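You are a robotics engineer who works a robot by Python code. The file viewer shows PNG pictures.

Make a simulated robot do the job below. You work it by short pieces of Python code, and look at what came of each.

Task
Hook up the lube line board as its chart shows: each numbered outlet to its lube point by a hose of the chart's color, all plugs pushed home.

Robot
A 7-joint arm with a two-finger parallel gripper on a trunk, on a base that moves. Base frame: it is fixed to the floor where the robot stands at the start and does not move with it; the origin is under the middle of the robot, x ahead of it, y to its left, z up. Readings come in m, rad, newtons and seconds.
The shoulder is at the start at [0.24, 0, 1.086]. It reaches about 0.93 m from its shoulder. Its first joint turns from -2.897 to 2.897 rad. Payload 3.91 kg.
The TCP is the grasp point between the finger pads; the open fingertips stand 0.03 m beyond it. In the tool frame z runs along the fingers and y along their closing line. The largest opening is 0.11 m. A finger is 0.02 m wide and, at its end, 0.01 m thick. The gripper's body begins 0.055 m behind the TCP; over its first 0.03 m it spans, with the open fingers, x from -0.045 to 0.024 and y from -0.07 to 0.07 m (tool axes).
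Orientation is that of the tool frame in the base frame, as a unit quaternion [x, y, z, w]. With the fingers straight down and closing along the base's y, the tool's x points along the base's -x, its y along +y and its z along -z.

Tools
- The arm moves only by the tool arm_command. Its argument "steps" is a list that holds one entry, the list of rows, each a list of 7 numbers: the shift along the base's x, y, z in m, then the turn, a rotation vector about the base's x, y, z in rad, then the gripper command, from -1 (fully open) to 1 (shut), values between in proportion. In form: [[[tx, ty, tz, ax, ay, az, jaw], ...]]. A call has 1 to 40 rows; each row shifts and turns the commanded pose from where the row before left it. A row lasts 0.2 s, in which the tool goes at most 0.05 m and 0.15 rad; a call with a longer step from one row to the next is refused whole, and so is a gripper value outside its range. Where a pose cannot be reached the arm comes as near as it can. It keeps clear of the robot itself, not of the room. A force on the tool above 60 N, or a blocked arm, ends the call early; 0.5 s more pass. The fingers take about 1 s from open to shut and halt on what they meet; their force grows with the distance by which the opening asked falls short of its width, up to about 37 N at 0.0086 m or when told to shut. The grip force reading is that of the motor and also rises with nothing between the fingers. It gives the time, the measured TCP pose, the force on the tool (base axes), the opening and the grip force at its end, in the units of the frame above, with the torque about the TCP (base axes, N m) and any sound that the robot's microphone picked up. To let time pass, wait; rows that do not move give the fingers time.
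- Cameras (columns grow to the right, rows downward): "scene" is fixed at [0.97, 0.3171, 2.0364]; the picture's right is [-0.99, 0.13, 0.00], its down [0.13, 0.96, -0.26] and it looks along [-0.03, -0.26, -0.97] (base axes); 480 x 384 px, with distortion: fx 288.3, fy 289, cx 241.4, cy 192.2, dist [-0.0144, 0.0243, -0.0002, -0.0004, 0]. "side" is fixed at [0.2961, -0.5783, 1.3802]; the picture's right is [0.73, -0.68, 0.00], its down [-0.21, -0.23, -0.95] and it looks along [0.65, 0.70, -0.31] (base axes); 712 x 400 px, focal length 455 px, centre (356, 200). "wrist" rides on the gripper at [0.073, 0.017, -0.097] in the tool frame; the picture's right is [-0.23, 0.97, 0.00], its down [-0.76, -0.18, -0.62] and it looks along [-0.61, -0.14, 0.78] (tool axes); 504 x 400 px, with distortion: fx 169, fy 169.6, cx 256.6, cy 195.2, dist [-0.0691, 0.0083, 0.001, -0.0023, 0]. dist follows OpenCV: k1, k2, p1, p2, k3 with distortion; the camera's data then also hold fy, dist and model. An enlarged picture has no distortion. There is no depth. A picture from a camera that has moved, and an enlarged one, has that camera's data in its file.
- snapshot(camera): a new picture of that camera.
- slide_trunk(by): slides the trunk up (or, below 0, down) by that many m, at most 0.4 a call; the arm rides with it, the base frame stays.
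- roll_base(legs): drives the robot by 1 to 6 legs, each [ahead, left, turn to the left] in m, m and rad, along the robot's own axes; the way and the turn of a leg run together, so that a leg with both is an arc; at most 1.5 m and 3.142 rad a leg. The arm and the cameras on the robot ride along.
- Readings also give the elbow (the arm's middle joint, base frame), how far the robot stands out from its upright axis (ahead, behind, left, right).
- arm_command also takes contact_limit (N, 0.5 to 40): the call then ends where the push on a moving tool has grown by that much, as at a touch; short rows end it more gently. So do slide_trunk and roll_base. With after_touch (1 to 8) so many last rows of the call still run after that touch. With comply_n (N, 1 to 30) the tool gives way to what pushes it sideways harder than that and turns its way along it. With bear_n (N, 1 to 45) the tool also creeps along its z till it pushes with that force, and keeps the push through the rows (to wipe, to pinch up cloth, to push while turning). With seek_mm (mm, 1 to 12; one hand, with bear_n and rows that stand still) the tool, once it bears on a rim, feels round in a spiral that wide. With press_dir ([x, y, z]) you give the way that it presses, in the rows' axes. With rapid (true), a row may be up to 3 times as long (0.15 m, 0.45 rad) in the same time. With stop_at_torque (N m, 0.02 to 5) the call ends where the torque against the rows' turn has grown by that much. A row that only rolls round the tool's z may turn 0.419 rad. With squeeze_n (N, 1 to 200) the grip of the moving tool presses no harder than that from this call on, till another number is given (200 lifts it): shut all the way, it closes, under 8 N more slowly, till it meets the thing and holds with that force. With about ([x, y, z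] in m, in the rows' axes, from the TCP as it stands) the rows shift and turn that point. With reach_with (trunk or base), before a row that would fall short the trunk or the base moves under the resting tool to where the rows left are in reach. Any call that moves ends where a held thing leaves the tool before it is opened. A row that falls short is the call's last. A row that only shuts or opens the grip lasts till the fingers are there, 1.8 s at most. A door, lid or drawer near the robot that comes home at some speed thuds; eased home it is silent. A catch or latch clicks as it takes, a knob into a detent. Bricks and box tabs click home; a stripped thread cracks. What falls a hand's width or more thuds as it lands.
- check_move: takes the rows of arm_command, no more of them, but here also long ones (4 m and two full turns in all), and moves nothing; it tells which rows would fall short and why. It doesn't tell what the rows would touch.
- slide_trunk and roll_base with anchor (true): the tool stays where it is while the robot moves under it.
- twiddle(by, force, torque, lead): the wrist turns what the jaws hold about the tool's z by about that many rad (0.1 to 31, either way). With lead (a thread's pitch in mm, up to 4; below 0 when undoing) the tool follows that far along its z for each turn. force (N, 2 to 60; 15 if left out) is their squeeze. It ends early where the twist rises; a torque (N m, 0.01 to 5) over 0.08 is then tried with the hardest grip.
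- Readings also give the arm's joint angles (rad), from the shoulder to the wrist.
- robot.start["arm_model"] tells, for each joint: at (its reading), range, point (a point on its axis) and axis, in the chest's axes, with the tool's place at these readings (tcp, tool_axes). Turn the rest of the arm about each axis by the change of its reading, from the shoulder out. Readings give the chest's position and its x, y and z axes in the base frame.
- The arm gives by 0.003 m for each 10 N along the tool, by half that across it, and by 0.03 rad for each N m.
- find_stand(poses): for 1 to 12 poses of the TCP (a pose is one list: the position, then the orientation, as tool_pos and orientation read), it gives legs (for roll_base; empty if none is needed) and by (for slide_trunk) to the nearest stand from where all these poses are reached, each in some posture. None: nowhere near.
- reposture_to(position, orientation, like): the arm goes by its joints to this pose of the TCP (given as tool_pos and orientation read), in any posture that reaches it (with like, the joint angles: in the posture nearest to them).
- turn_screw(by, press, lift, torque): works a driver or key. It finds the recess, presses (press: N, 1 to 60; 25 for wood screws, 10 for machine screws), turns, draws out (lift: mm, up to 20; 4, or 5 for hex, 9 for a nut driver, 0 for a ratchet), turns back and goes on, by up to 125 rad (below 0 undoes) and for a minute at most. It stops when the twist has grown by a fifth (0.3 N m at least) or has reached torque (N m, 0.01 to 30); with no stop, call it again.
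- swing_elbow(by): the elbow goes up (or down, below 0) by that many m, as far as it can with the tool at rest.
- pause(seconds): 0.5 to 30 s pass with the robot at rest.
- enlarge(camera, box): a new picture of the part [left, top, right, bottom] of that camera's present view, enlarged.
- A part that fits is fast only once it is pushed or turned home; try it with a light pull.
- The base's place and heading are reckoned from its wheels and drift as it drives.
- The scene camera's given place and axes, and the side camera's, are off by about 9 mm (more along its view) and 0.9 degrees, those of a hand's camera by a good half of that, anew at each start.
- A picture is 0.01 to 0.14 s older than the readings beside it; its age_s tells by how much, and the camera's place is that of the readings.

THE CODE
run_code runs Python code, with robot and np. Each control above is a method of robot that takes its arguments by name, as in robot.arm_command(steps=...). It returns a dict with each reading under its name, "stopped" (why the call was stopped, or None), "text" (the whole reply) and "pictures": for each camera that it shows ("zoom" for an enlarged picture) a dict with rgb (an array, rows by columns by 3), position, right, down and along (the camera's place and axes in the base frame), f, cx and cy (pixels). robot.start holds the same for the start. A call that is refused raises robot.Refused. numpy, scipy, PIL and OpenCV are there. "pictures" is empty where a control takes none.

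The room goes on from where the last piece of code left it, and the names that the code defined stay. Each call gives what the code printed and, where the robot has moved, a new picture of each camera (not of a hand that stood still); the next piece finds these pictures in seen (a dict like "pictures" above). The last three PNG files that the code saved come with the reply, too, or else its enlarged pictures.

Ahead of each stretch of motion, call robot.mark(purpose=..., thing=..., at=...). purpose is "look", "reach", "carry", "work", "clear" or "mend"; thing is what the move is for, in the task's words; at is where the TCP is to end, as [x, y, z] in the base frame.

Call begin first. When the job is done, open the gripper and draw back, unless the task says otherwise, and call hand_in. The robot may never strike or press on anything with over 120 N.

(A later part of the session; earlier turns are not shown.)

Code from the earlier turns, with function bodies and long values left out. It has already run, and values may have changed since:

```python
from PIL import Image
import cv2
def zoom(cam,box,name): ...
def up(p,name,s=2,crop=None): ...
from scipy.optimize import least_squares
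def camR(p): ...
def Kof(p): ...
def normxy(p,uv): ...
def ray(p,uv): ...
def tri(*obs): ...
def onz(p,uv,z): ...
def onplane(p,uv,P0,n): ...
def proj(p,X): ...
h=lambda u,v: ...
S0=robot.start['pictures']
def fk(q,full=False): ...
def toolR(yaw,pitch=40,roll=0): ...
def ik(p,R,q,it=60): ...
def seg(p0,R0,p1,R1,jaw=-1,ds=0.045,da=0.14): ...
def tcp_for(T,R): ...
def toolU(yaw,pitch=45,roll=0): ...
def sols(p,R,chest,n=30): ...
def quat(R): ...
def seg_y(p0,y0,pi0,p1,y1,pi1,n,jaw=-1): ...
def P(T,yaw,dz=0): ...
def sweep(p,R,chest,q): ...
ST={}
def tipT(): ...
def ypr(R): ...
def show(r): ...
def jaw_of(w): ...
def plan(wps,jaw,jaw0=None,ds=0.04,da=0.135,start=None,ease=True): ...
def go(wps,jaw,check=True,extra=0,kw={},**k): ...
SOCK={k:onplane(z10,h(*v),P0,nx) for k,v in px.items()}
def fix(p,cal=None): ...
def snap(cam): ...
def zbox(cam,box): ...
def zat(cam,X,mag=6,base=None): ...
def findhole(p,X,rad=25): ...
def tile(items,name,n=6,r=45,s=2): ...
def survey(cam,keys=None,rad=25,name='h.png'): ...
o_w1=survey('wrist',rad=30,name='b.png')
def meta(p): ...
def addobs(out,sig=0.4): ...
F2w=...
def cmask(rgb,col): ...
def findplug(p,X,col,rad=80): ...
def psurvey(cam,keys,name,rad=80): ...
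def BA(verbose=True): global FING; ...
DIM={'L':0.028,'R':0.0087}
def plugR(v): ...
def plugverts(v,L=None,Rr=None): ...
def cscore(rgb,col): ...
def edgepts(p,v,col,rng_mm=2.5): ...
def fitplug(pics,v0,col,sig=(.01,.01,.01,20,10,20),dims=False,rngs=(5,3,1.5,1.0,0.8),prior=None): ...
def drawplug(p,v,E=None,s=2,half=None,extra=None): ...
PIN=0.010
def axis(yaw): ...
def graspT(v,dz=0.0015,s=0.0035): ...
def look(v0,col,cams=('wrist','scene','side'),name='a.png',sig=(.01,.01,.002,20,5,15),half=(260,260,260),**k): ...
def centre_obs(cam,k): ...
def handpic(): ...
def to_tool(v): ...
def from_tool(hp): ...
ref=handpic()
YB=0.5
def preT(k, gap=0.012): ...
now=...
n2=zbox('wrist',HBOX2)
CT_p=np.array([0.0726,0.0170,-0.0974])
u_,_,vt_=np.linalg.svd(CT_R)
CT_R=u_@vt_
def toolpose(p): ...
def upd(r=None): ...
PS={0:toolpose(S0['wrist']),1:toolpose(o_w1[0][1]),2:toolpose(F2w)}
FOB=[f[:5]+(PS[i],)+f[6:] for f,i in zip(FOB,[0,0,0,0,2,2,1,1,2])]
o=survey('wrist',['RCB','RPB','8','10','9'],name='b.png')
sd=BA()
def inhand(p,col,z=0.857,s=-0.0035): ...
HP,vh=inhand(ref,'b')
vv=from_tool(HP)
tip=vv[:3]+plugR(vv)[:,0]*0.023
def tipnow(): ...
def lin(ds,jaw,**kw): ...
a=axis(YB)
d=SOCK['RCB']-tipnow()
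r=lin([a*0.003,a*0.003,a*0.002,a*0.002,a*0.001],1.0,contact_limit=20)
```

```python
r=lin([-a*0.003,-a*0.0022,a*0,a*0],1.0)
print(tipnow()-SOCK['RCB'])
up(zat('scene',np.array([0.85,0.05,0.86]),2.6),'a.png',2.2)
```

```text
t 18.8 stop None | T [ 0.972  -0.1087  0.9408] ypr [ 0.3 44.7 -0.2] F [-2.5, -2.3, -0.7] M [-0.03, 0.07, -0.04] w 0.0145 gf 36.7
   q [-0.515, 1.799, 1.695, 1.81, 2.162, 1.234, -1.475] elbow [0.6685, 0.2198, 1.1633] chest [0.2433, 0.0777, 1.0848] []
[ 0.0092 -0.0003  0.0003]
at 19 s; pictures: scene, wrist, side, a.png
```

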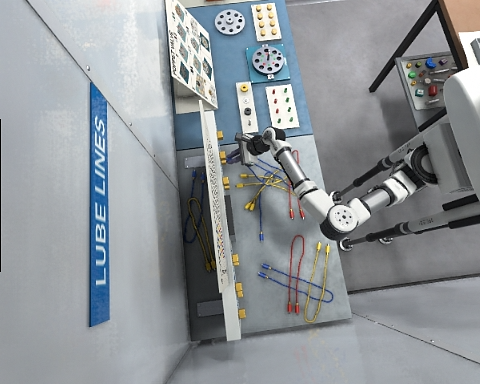

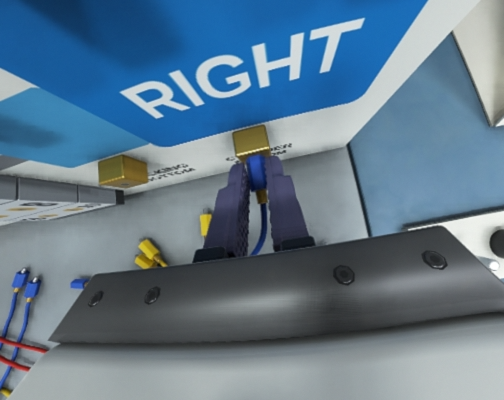

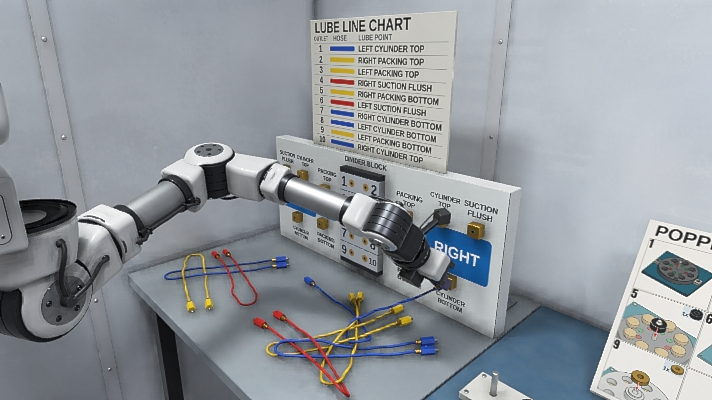

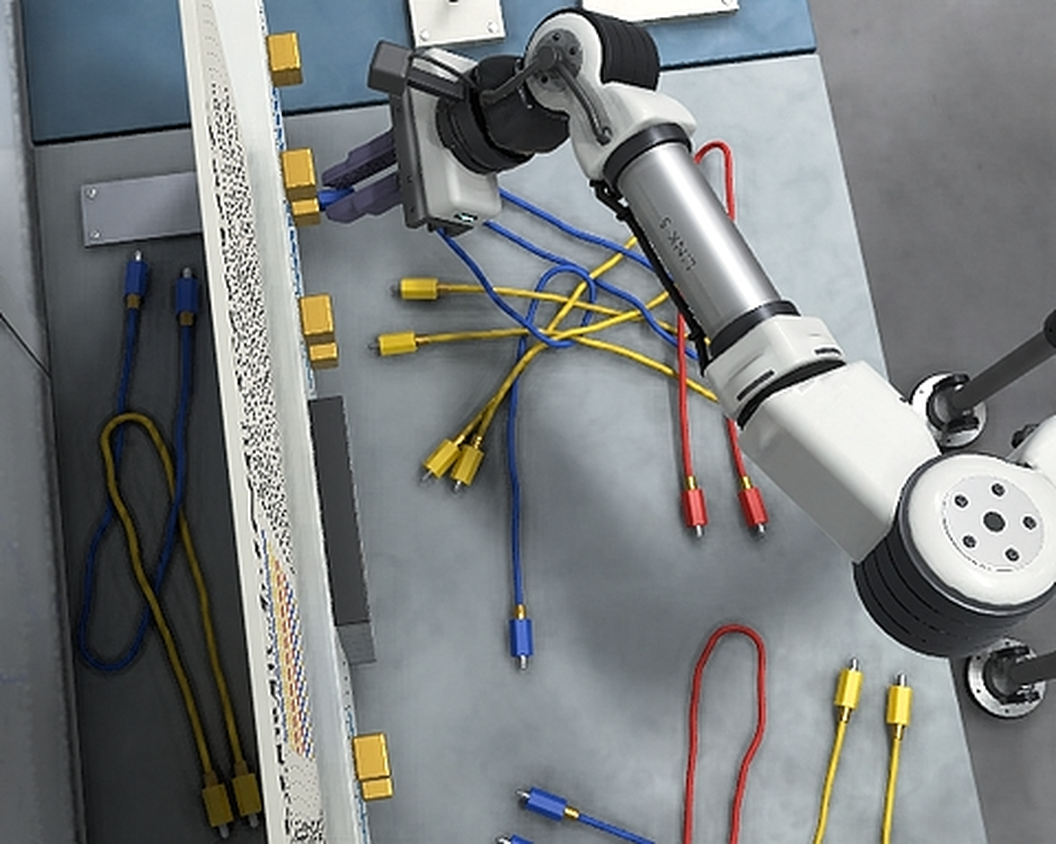

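```python
r=lin([-a*0.002,a*0,a*0],1.0)
print(tipnow()-SOCK['RCB'])
def guess(p,uv,s=1): return onz(fix(p),(uv[0]/s,uv[1]/s),0.857)
ov=zat('scene',np.array([0.85,0.05,0.86]),2.6)
g3=guess(ov,(467,466),2.2);g4=guess(ov,(441,458),2.2)
v3,_=look(np.r_[g3,58,0,0],'y',cams=('scene','side'),name='a.png',sig=(.01,.01,.0005,15,2,10),rngs=(2,1.5,1,.8))
v4,_=look(np.r_[g4,45,0,0],'y',cams=('scene','side'),name='b.png',sig=(.01,.01,.0005,15,2,10),rngs=(2,1.5,1,.8))
```

```text
t 19.5 stop None | T [ 0.972  -0.1083  0.9401] ypr [ 0.3 44.8 -0.1] F [0.3, -1.0, 0.1] M [-0.01, 0.0, -0.05] w 0.0145 gf 36.8
   q [-0.513, 1.799, 1.695, 1.812, 2.168, 1.236, -1.478] elbow [0.6685, 0.2198, 1.1633] chest [0.2433, 0.0778, 1.0848] []
[ 0.0091  0.0001 -0.0004]
plug [ 0.8984  0.0759  0.8586 58.3123 -7.7078  3.3576] sd [0.0001 0.0002 0.0002 0.4677 0.841  1.1854] rms 0.6 [44, 42]
plug [ 0.9155  0.0688  0.8571 41.431  -1.0118  0.1837] sd [0.0002 0.0002 0.0002 0.4805 0.9892 1.711 ] rms 0.59 [48, 43]
at 20 s; pictures: scene, wrist, side, a.png, b.png
```

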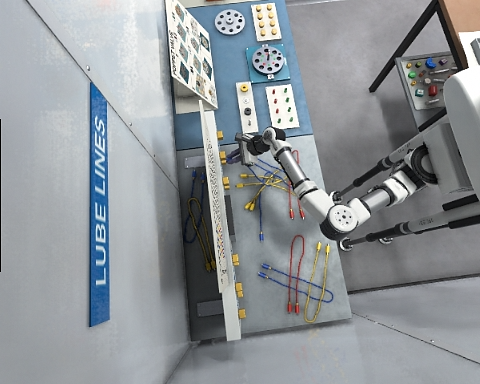

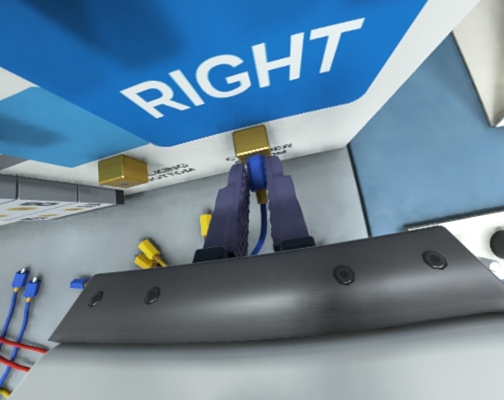

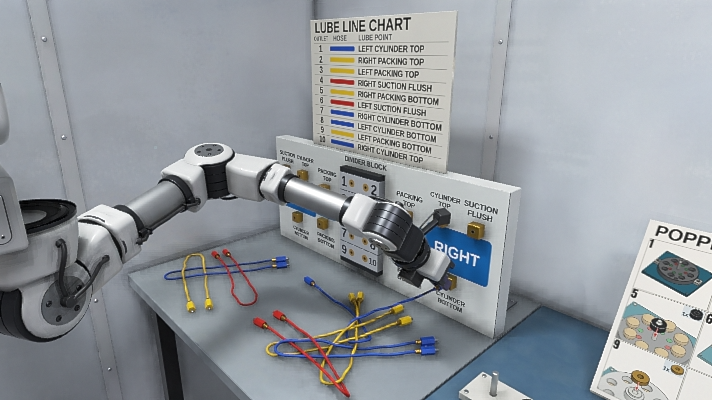

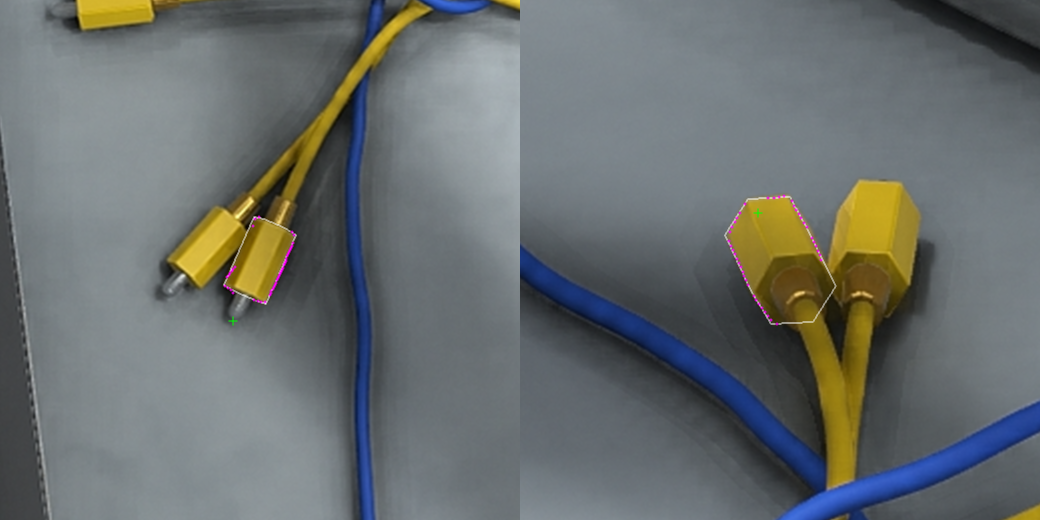

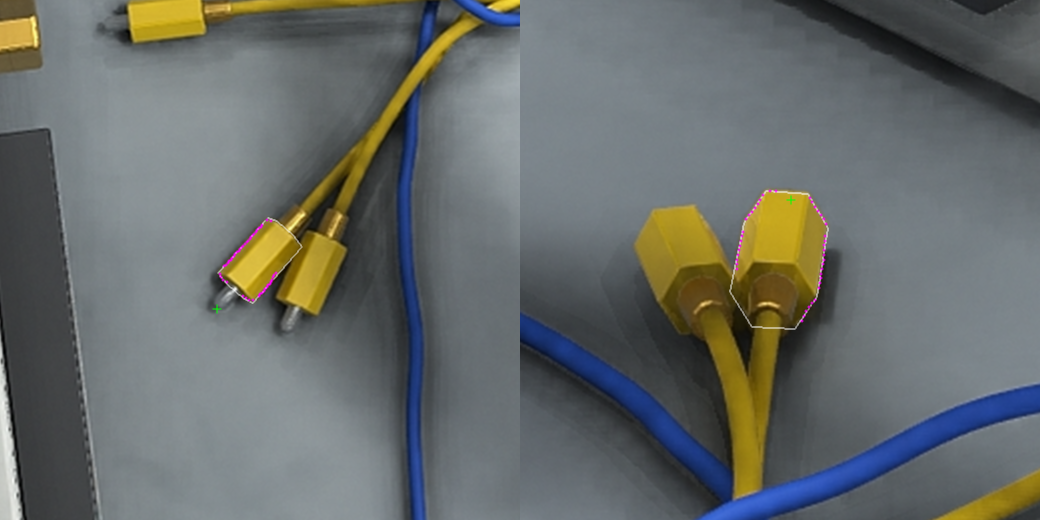

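```python
r=lin([-a*0.0025,a*0,a*0],1.0)
print(tipnow()-SOCK['RCB'])
Image.fromarray(drawplug(handpic(),from_tool(HP),extra=[SOCK['RCB']],s=1)).save('a.png')
```

```text
t 20.2 stop None | T [ 0.9729 -0.1085  0.9399] ypr [ 0.4 45.1 -0.1] F [7.2, -1.7, -1.7] M [-0.01, -0.08, -0.13] w 0.0145 gf 36.7
   q [-0.517, 1.799, 1.695, 1.817, 2.175, 1.234, -1.484] elbow [0.6637, 0.2218, 1.1618] chest [0.2434, 0.0763, 1.0855] []
[ 0.01   -0.0001 -0.0004]
at 20 s; pictures: scene, wrist, side, a.png
```

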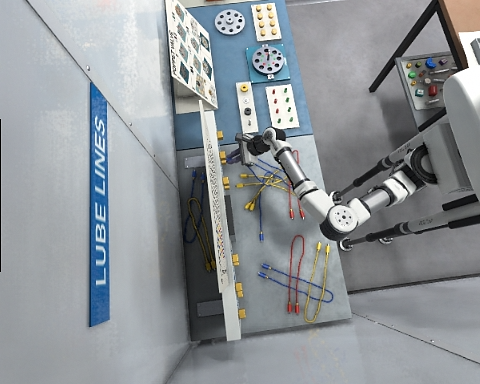

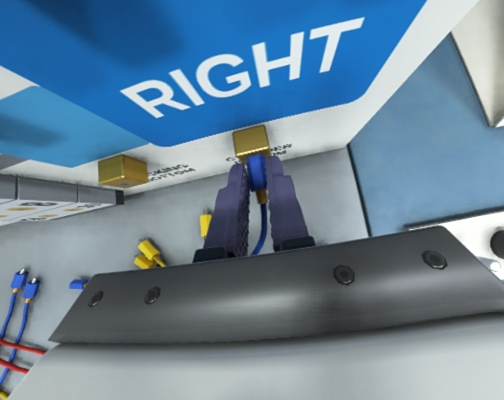

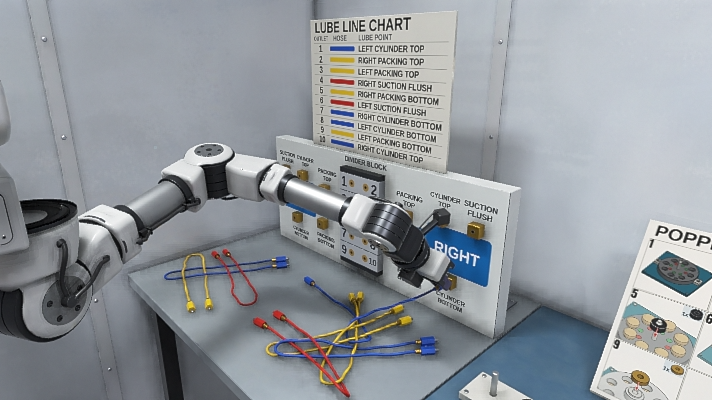

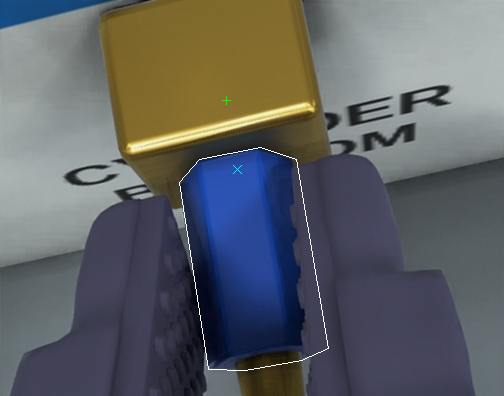

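```python
def release_go(wps,w=0.024,thing='',at=None,back=(-0.02,0,0.03),**k):
    robot.mark(purpose='clear',thing='plug that is home',at=list(ST['p']+np.array(back)))
    r=upd(robot.arm_command(steps=[[[0,0,0,0,0,0,jaw_of(w)]]]))
    y0=ypr(ST['R']);print('opened',r['width'])
    robot.mark(purpose='reach',thing=thing,at=list(at if at is not None else tcp_for(wps[-1][0],toolU(*wps[-1][1:]))))
    return go([(tipT()+np.array(back),y0[0],y0[1],y0[2])]+wps,jaw_of(w),**k)
Te=np.array([0.9013,0.0944,0.8585])
r=release_go([(np.array([0.90,0.0,0.975]),25,45),(np.array([0.898,0.086,0.925]),52,45),(Te+[0,0,0.028],55,45)],0.026,'plug of a yellow hose',at=tcp_for(Te,toolU(55)))
def fingers(w=None,dz=0,T=None):
    w=w or ST['w'];off=np.zeros(3) if T is None else T-tipT()
    return [ST['p']+off+ST['R']@np.array([x,s*(w/2+t),0.029])+[0,0,dz] for s in(-1,1) for t in(0,0.01) for x in(-0.01,0.01)]
if r:
    v3,pics=look(v3,'y',cams=('wrist','scene'),name='a.png',sig=(.005,.005,.001,15,4,10),rngs=(2,1.5,1,.8))
    v4,pics=look(v4,'y',cams=('wrist','scene'),name='b.png',sig=(.005,.005,.001,15,4,10),rngs=(2,1.5,1,.8))
    up(zat('side',SOCK['RCB']),'c.png',1.3)
```

```text
opened 0.0262
t 24.4 stop None | T [0.8994 0.0965 0.889 ] ypr [54.8 44.4  0.2] F [-0.3, -0.4, -0.5] M [-0.02, 0.02, 0.0] w 0.0262 gf 0.2
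   q [-0.663, 1.787, 1.805, 1.897, 2.07, 1.735, -2.182] elbow [0.641, 0.2655, 1.1552] chest [0.2416, 0.0761, 1.0851] []
plug [  0.8993   0.0771   0.8604  58.7352 -10.4346  -1.2529] sd [0.0001 0.0001 0.0006 0.282  1.7619 2.2186] rms 0.55 [30, 33]
plug [ 0.9155  0.0698  0.8614 42.4338 -2.2747  2.7736] sd [0.0002 0.0001 0.0007 0.7158 1.3591 2.7358] rms 0.53 [10, 36]
at 24 s; pictures: scene, wrist, side, a.png, b.png, c.png
```

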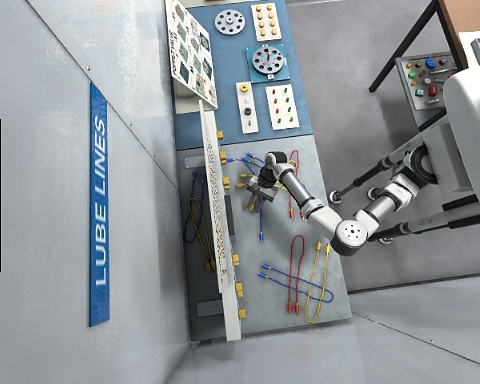

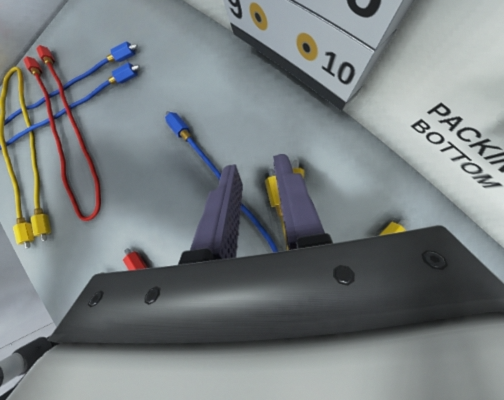

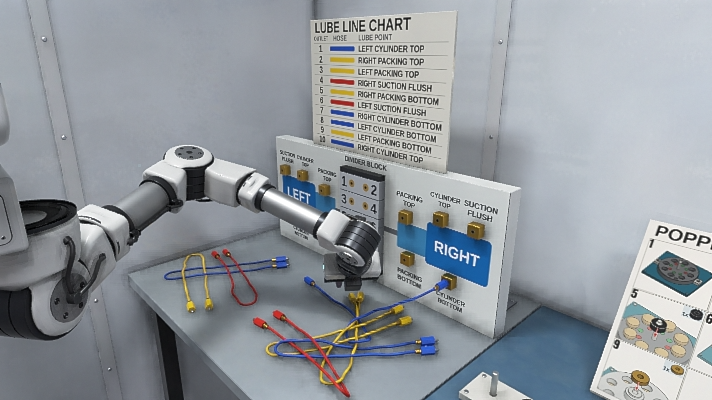

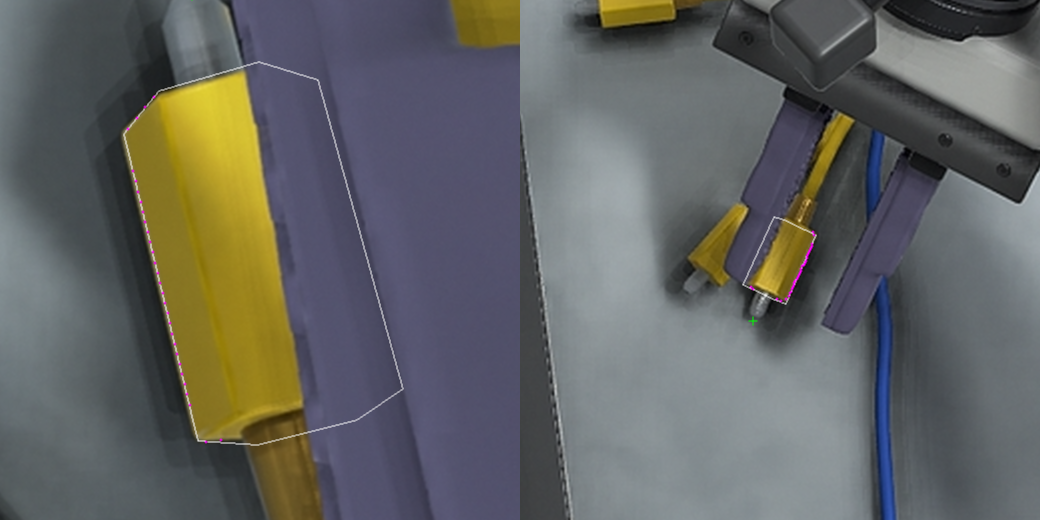

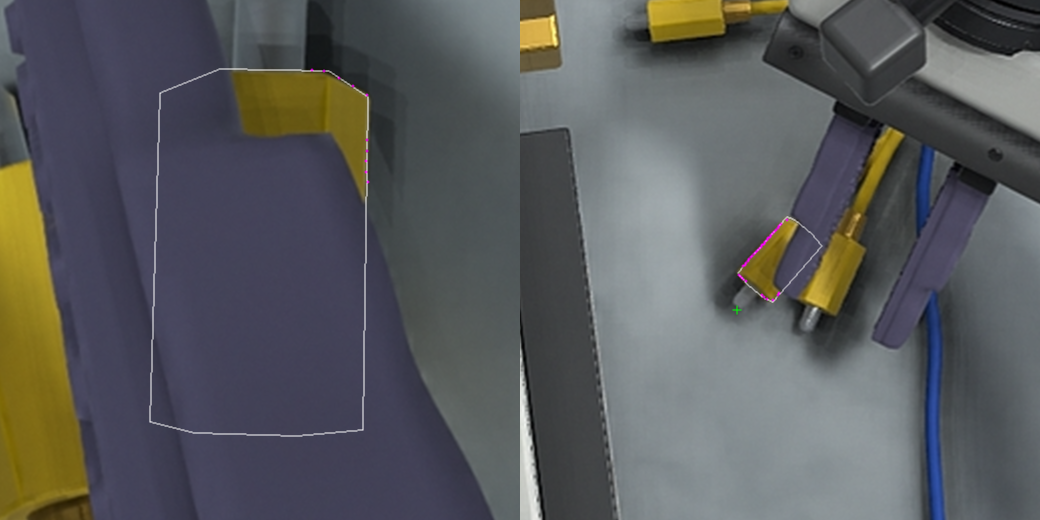

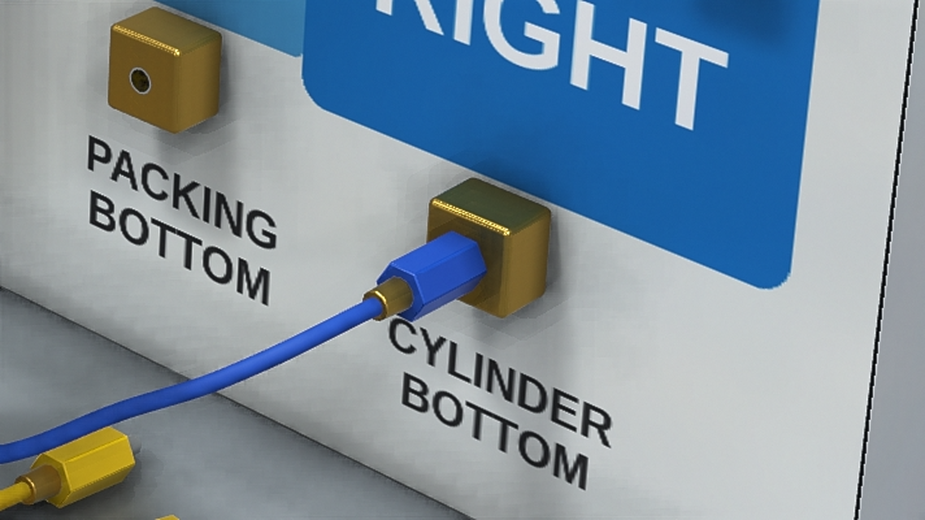

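```python
o=survey('wrist',['9','10'],name='h.png');addobs(o)
Te=np.array([0.9018,0.0952,0.8585]);Tf=Te-axis(55)*0.0105
robot.mark(purpose='reach',thing='plug of a yellow hose',at=list(tcp_for(Tf,toolU(55))))
r=go([(Te+[0,0,0.018],55,45),(Te+[0,0,0.006]-axis(55)*0.002,55,45),(Tf,55,45)],jaw_of(0.026),ds=0.008,kw=dict(contact_limit=5))
up(zbox('wrist',[216,130,316,210]),'a.png',1.5);up(zat('scene',Tf),'b.png',1.5)
```

```text
wrist [('9', [-4.5, -17.4]), ('10', [-2.9, -17.2])]
t 26.2 stop stopped in row 4: the force on the tool changed by as much as was asked; the commanded pose now lies on the row's line, as far along as the tool got | T [0.8993 0.0941 0.8675] ypr [55.3 45.4 -0.1] F [0.9, -0.1, 0.3] M [0.02, -0.02, -0.02] w 0.0266 gf 0.0
   q [-0.642, 1.758, 1.847, 1.888, 2.112, 1.731, -2.22] elbow [0.6471, 0.2656, 1.1431] chest [0.2416, 0.0761, 1.085] []
at 26 s; pictures: scene, wrist, side, h.png, a.png, b.png
```

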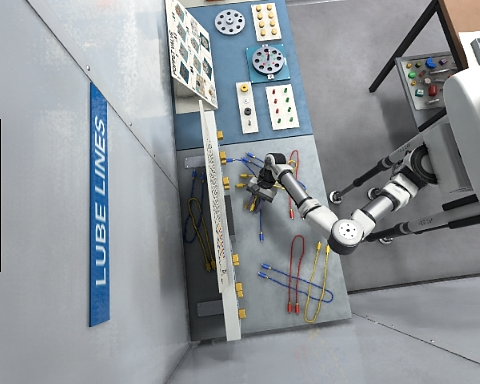

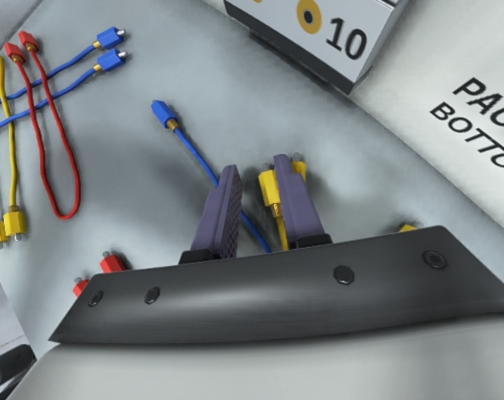

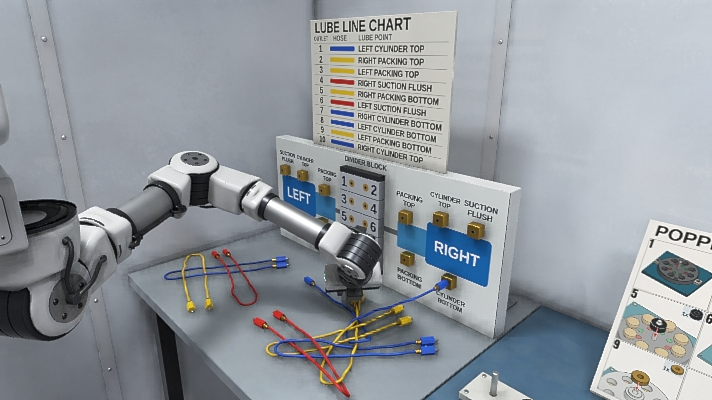

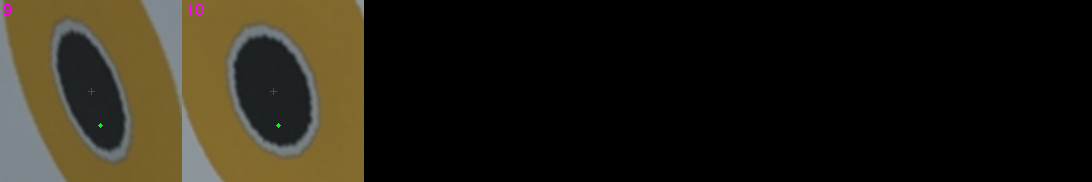

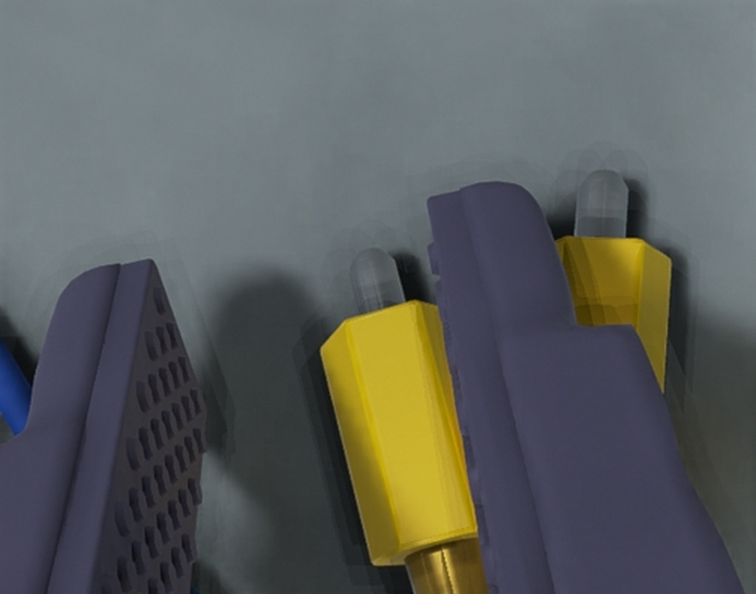

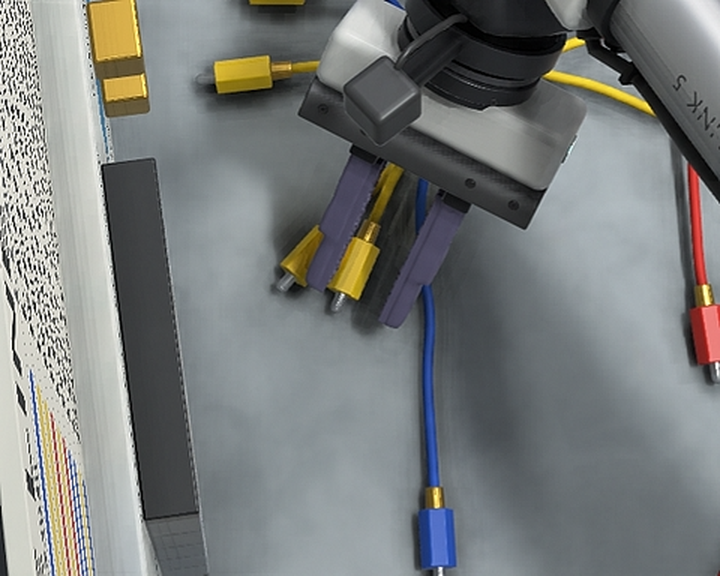

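```python
l55=axis(145);T0=tipT()
Tf=T0+l55*0.004-axis(55)*0.0075;Tf[2]=0.8585
r=go([(T0+l55*0.004+[0,0,-0.0005],55,45),(T0+l55*0.0045+[0,0,-0.006]-axis(55)*0.003,55,45),(Tf,55,45)],jaw_of(0.0215),ds=0.004,kw=dict(contact_limit=6))
up(zbox('wrist',[216,130,316,210]),'a.png',1.5);up(zat('scene',Tf),'b.png',1.5)
```

```text
t 27.6 stop None | T [0.8926 0.0887 0.8591] ypr [54.9 44.8  0.1] F [-0.8, 0.1, 0.4] M [0.02, 0.0, 0.02] w 0.0215 gf 0.2
   q [-0.641, 1.745, 1.854, 1.906, 2.115, 1.73, -2.234] elbow [0.6501, 0.2618, 1.1352] chest [0.2415, 0.0761, 1.0851] []
at 28 s; pictures: scene, wrist, side, a.png, b.png
```

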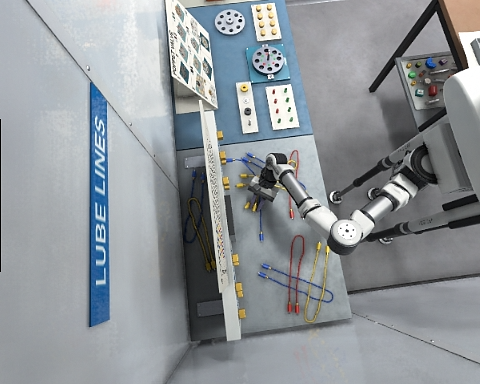

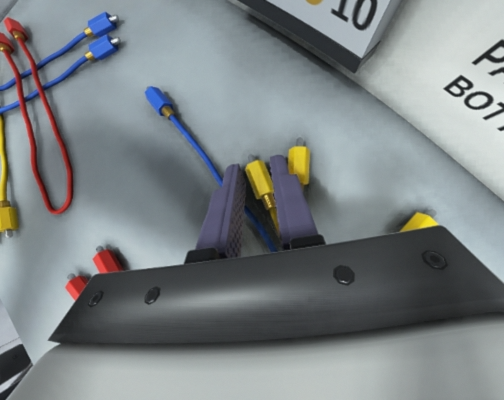

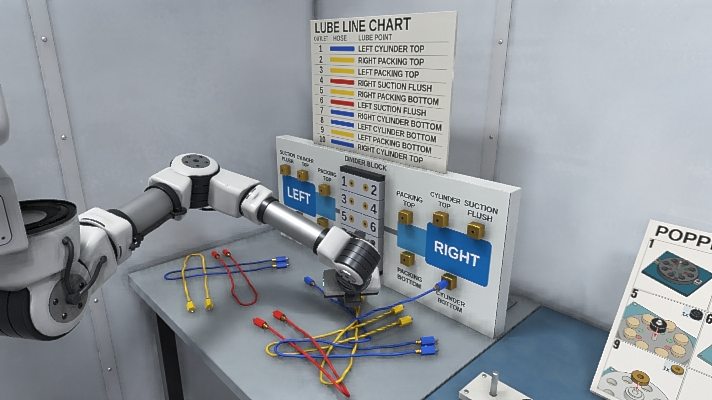

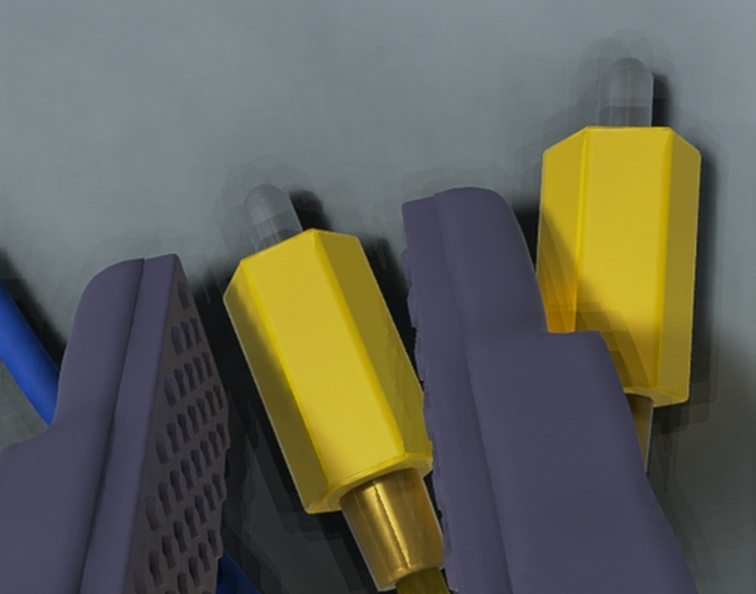

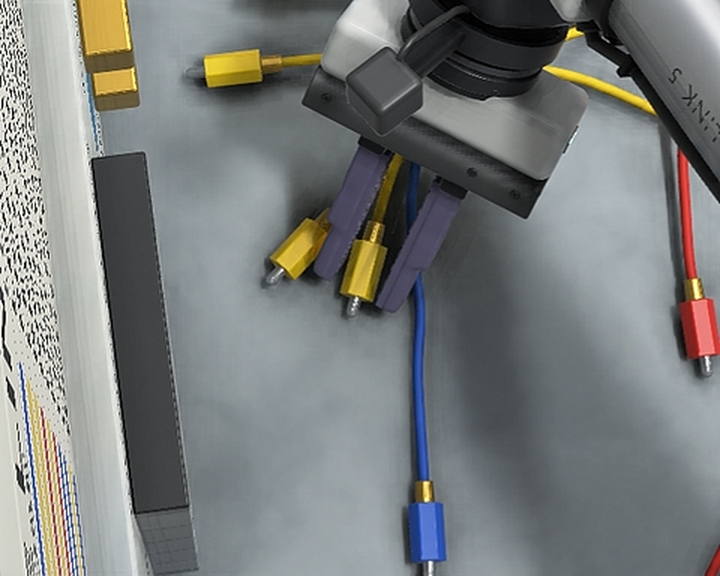

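```python
v3,pics=look(np.r_[tipT()-axis(55)*0.007,68,-8,0],'y',cams=('wrist','scene'),name='h.png',sig=(.005,.005,.001,15,4,10),rngs=(3,2,1.5,1,.8))
def rel(v):
    y=ypr(ST['R'])[0];return (v[:3]-tipT())@np.c_[axis(y),axis(y+90),[0,0,1]]
d=rel(v3);print(d)
sh=(d[0]+0.0033)*axis(55)+d[1]*axis(145)
if np.linalg.norm(sh)<0.008:
    r=upd(robot.arm_command(steps=[[list(sh)+[0,0,0,jaw_of(0.0215)],[0,0,0,0,0,0,1.0]]]));show(r)
    vh,pics=look(np.r_[tipT()-axis(55)*0.0035,55,-5,0],'y',cams=('wrist','scene'),name='a.png',sig=(.005,.005,.001,1,6,20),rngs=(3,2,1.5,1,.8))
    print(rel(vh));ref=handpic();Image.fromarray(drawplug(ref,vh)).save('b.png')
```

```text
plug [ 0.889   0.0819  0.858  67.3849 -7.0146 -5.8461] sd [0.     0.0001 0.0003 0.2673 1.4988 1.2121] rms 0.8 [50, 28]
[-0.0077 -0.0009 -0.001 ]
t 28.6 stop None | T [0.8905 0.0852 0.8585] ypr [54.9 44.8  0. ] F [0.1, 0.3, 0.1] M [-0.03, -0.02, 0.0] w 0.0146 gf 36.9
   q [-0.634, 1.744, 1.854, 1.911, 2.112, 1.738, -2.244] elbow [0.6505, 0.2613, 1.1378] chest [0.2416, 0.0761, 1.0851] []
plug [  0.8904   0.084    0.8597  58.7867 -10.5593  -4.1448] sd [0.0001 0.0001 0.0004 0.4616 1.2125 1.3706] rms 2.1 [36, 24]
[-0.0011 -0.0007  0.0013]
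at 29 s; pictures: scene, wrist, side, h.png, a.png, b.png
```

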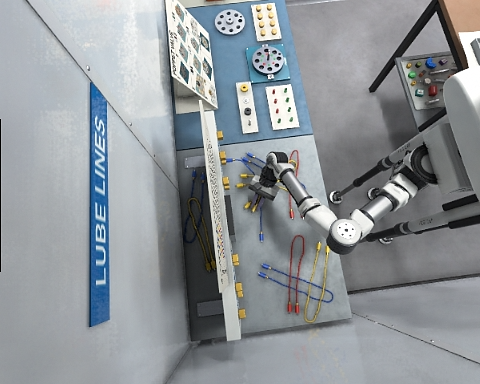

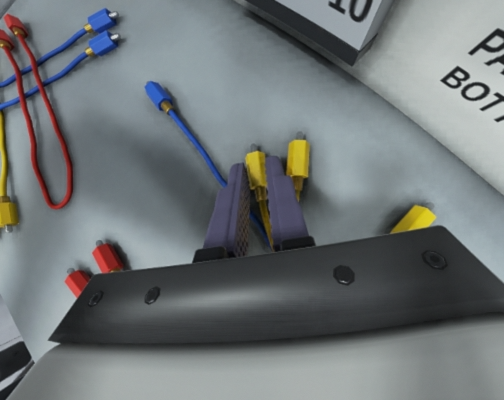

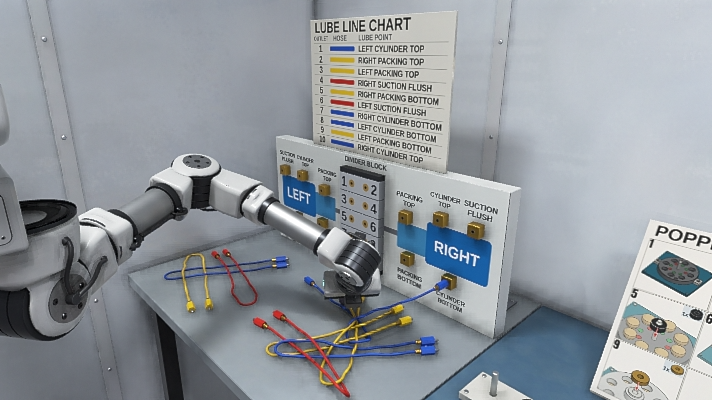

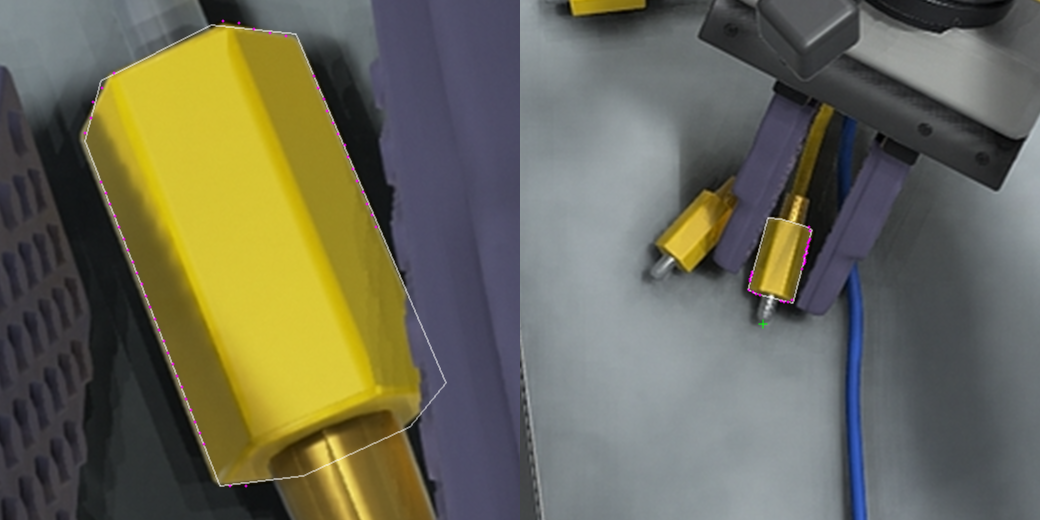

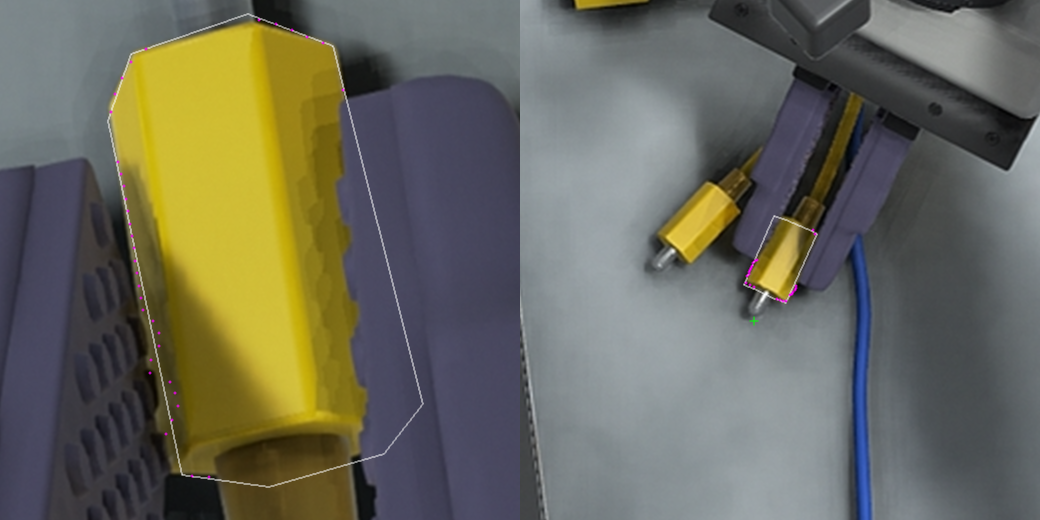

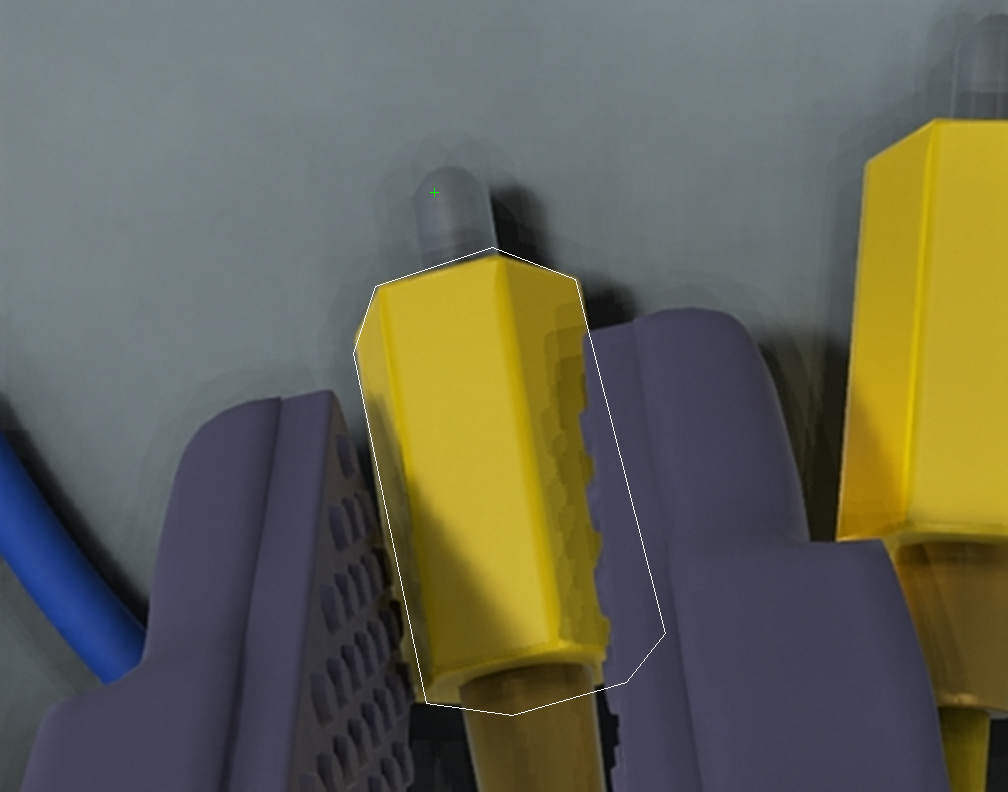

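```python
PR=0.0027
def model_samples(v,campos):
    """local sample points + tangents of edges visible from campos"""
    R=plugR(v);c=R.T@(campos-v[:3]);L,Rr=DIM['L'],DIM['R'];S=[]
    ang=np.arange(6)*np.pi/3;vx=np.stack([np.zeros(6),Rr*np.cos(ang),Rr*np.sin(ang)],1)
    fn=np.stack([np.zeros(6),np.cos(ang+np.pi/6),np.sin(ang+np.pi/6)],1);ex=np.array([1.,0,0])
    vis=[(c-vx[i])@fn[i]>0.004 for i in range(6)];fv={1:c[0]>L/2,-1:c[0]<-L/2}
    for i in range(6):
        if vis[i] or vis[i-1]:
            sil=vis[i]!=vis[i-1]
            for t in np.linspace(-.45,.45,12): S.append((vx[i]+ex*L*t,ex,'sil' if sil else 'int'))
        for s in(1,-1):
            if vis[i] or fv[s]:
                d=vx[(i+1)%6]-vx[i]
                for t in np.linspace(.15,.85,6): S.append((vx[i]+d*t+ex*s*L/2,d/np.linalg.norm(d),'end%d'%s if vis[i] else 'hid%d'%s))
    ctr=ex*(L/2+PIN-PR);w=c-ctr;w/=np.linalg.norm(w);e1=np.cross(w,ex);e1/=np.linalg.norm(e1);e2=np.cross(e1,w)
    for t in np.linspace(-1.4,1.4,11): S.append((ctr+PR*(e2*np.cos(t)+e1*np.sin(t)),-e2*np.sin(t)+e1*np.cos(t),'pin'))
    for s in(1,-1):
        for u in (0.0005,0.0015,0.0025): S.append((ctr-ex*u+s*PR*e1,ex,'pin'))
    return [s for s in S if not s[2].startswith('hid')]
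def fingermask(rgb):
    f=cv2.GaussianBlur(rgb.astype(np.float32),(0,0),1.2);R_,G_,B_=f[...,0],f[...,1],f[...,2]
    m=((R_>=G_+1)&(B_>G_+8)&(B_>R_+3)&(B_<1.7*G_+10)).astype(np.uint8)
    m=cv2.morphologyEx(m,cv2.MORPH_OPEN,np.ones((5,5)));return cv2.dilate(m,np.ones((7,7)))>0
def gfit(pics,v0,sig,prior=None,rngs=(2.0,1.2,0.7,0.5),extra_prior=None):
    v=np.array(v0,float);prior=np.array(v0 if prior is None else prior,float);sig=np.array(sig,float);pfs=[fix(p) for p in pics]
    G=[]
    for p in pics:
        f=cv2.GaussianBlur(p['rgb'].astype(np.float32),(0,0),1.1)
        G.append((cv2.Sobel(f,cv2.CV_32F,1,0)/8,cv2.Sobel(f,cv2.CV_32F,0,1)/8,fingermask(p['rgb'])))
    for rg in rngs:
        D=[]
        for pf,(gx,gy,fm) in zip(pfs,G):
            S=model_samples(v,pf['position']);R=plugR(v);P=np.array([s[0] for s in S]);Tn=np.array([s[1] for s in S])
            q=proj(pf,P@R.T+v[:3]);t=proj(pf,(P+Tn*1e-4)@R.T+v[:3])-q;t/=np.linalg.norm(t,axis=1)[:,None];n=np.c_[t[:,1],-t[:,0]]
            sc=pf['f']/((v[:3]-pf['position'])@pf['along'])/1000;ts=np.arange(-max(2.5,rg*sc),max(2.5,rg*sc)+.1,0.5);H,W=fm.shape;keep=[];E=[];Wt=[]
            for i in range(len(S)):
                Q=(q[i]+ts[:,None]*n[i]).astype(np.float32)
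                if Q.min()<1 or Q[:,0].max()>W-2 or Q[:,1].max()>H-2 or fm[int(q[i,1]),int(q[i,0])]:continue
                g=np.linalg.norm(cv2.remap(gx,Q[:,:1],Q[:,1:],1)[:,0]*n[i,0]+cv2.remap(gy,Q[:,:1],Q[:,1:],1)[:,0]*n[i,1],axis=1)
                j=np.argmax(g*np.exp(-0.5*(ts/ts[-1])**2))
                if j in(0,len(ts)-1) or g[j]<2.0 or fm[int(Q[j,1]),int(Q[j,0])]:continue
                keep.append(i);E.append(Q[j]);Wt.append(min(1,g[j]/8)*{'sil':0.6,'int':0.6}.get(S[i][2],1.0))
            D.append((P[keep],n[keep],np.array(E).reshape(-1,2),np.array(Wt)))
        def res(x):
            R=plugR(x);r=[((proj(pf,P@R.T+x[:3])-E)*n).sum(1)*Wt/0.8 for pf,(P,n,E,Wt) in zip(pfs,D) if len(P)]
            return np.r_[np.concatenate(r),(x-prior)/sig,extra_prior(x) if extra_prior else []]
        s=least_squares(res,v,loss='cauchy',f_scale=1.5,x_scale=[.001]*3+[3.]*3);v=s.x
    N=sum(len(d[0]) for d in D)
    return v,[[(0,0,e) for e in d[2]] for d in D],float(np.median(abs(s.fun[:N]))),int((abs(s.fun[:N])<1.2).sum())
def inhand2(p,s0=-0.003,z0=-0.001,pit0=0,zsig=0.003,psig=8,more=[],rolls=(0,)):
    tp,tR=toolpose(p);T=tp+0.03*tR[:,2];yaw,pi_,_=ypr(tR);best=None
    ep=lambda x:[(x[:3]-T)@tR[:,1]/0.0004]
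    for ds in(0,-0.002,0.002):
      for ro in rolls:
        v0=np.r_[T+axis(yaw)*(s0+ds)+[0,0,z0],yaw,pit0,ro]
        out=gfit([p]+more,v0,(.005,.005,zsig,1.0,psig,15),extra_prior=ep)
        if best is None or out[3]>best[3]:best=out
    v,E,med,n=best
    hp=(tR.T@(v[:3]-tp),tR.T@plugR(v));tip=v[:3]+plugR(v)[:,0]*0.023;B=np.c_[axis(yaw),axis(yaw+90),[0,0,1]]
    print('in hand c',((v[:3]-T)@B*1000).round(1),'tip',((tip-T)@B*1000).round(1),'ypr',(v[3:]-[yaw,0,0]).round(1),'med',round(med,2),n)
    return hp,v,E
_,vb,Eb=inhand2(n2)
HP,vh,E=inhand2(ref,pit0=-5)
Image.fromarray(np.hstack([drawplug(n2,vb,Eb[0])[:,200:800],drawplug(ref,vh,E[0])[:,200:800]])).save('a.png')
```

```text
in hand c [-3.5 -0.1 -0.3] tip [19.4 -0.  -0.9] ypr [ 0.2 -1.3 -0.1] med 0.35 54
in hand c [-1.9 -0.3  2.5] tip [21.  -0.5  1. ] ypr [-0.5 -3.8 -5.3] med 0.56 75
at 29 s; pictures: a.png
```

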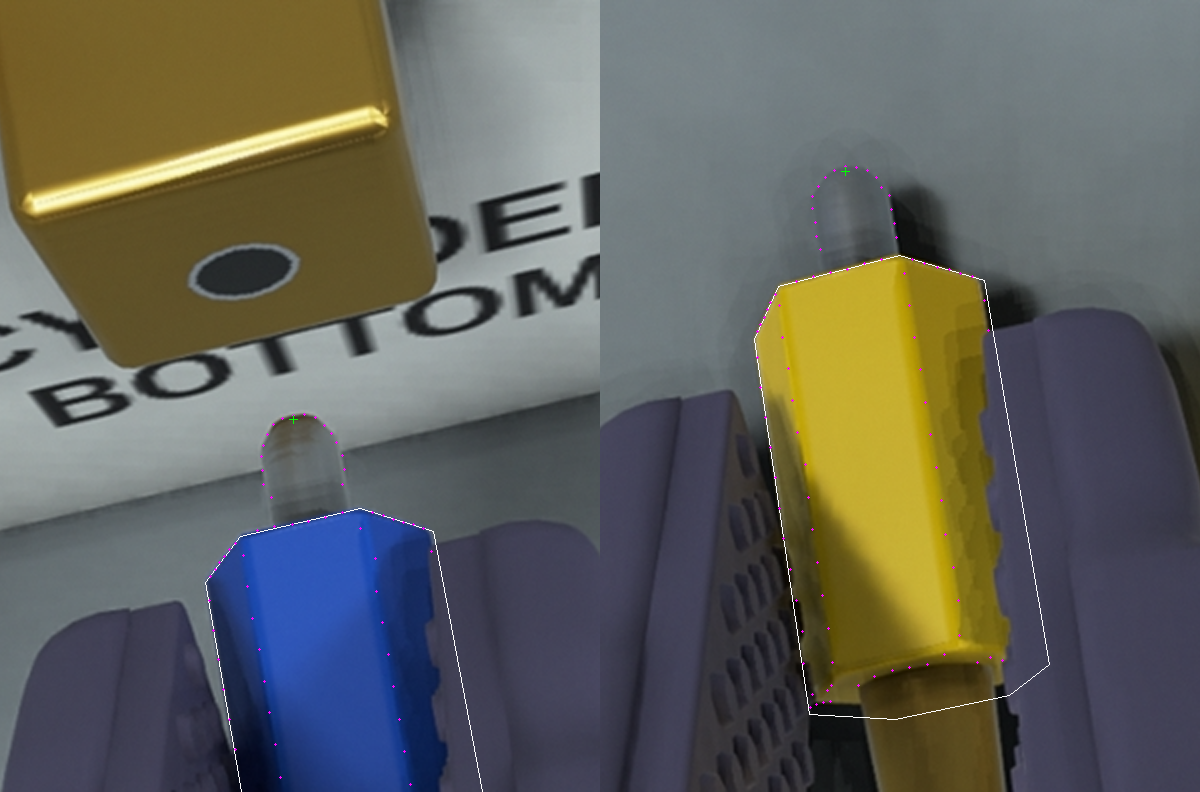

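```python
_ms=model_samples
FR=0.0048
def model_samples(v,campos):
    S=_ms(v,campos);R=plugR(v);c=R.T@(campos-v[:3])
    if c[0]<-DIM['L']/2:
        a0=np.arctan2(c[2],c[1])
        for t in np.linspace(-0.9,0.9,7):
            S.append((np.array([-DIM['L']/2,FR*np.cos(a0+t),FR*np.sin(a0+t)]),np.array([0,-np.sin(a0+t),np.cos(a0+t)]),'fer'))
    return S
def inhand2(p,s0=-0.003,z0=-0.001,pits=(0,),zsig=0.002,psig=6,more=[],rolls=(0,)):
    tp,tR=toolpose(p);T=tp+0.03*tR[:,2];yaw,pi_,_=ypr(tR);res=[]
    ep=lambda x:[(x[:3]-T)@tR[:,1]/0.0004]
    for ds in(0,-0.001,0.001,-0.002,0.002):
      for ro in rolls:
       for pit0 in pits:
        v0=np.r_[T+axis(yaw)*(s0+ds)+[0,0,z0],yaw,pit0+45-pi_ if False else pit0,ro]
        out=gfit([p]+more,v0,(.005,.005,zsig,1.0,psig,15),extra_prior=ep,rngs=(1.0,0.7,0.5,0.4));res.append(out)
    res.sort(key=lambda o:-o[3]+10*o[2]);B=np.c_[axis(yaw),axis(yaw+90),[0,0,1]]
    for v,E,med,n in res[:3]:
        tip=v[:3]+plugR(v)[:,0]*0.023
        print('in hand c',((v[:3]-T)@B*1000).round(1),'tip',((tip-T)@B*1000).round(1),'ypr',(v[3:]-[yaw,0,0]).round(1),'med',round(med,2),n)
    v,E,med,n=res[0]
    return (tR.T@(v[:3]-tp),tR.T@plugR(v)),v,E
_,vb,Eb=inhand2(now)
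HP,vh,E=inhand2(ref,s0=-0.001,pits=(-3,-8),rolls=(-5,))
Image.fromarray(np.hstack([drawplug(now,vb,Eb[0])[:,200:800],drawplug(ref,vh,E[0])[:,200:800]])).save('a.png')
```

```text
in hand c [-3.4  0.  -0.8] tip [19.6  0.  -1.1] ypr [-0.  -0.8 -0. ] med 0.33 83
in hand c [-3.4  0.  -0.7] tip [19.6 -0.  -1.1] ypr [-0.1 -0.9 -0. ] med 0.33 83
in hand c [-3.4  0.  -0.8] tip [19.6 -0.  -1.2] ypr [-0.1 -1.   0.1] med 0.35 79
in hand c [-1.2 -0.1  0.9] tip [21.7 -0.4 -0.6] ypr [-0.5 -3.8 -5.4] med 0.49 86
in hand c [-1.3 -0.2  1.1] tip [21.6 -0.4 -0.5] ypr [-0.5 -3.9 -5.1] med 0.49 84
in hand c [-1.3 -0.2  0.9] tip [21.7 -0.4 -0.6] ypr [-0.5 -3.8 -5.5] med 0.56 84
at 29 s; pictures: a.png
```

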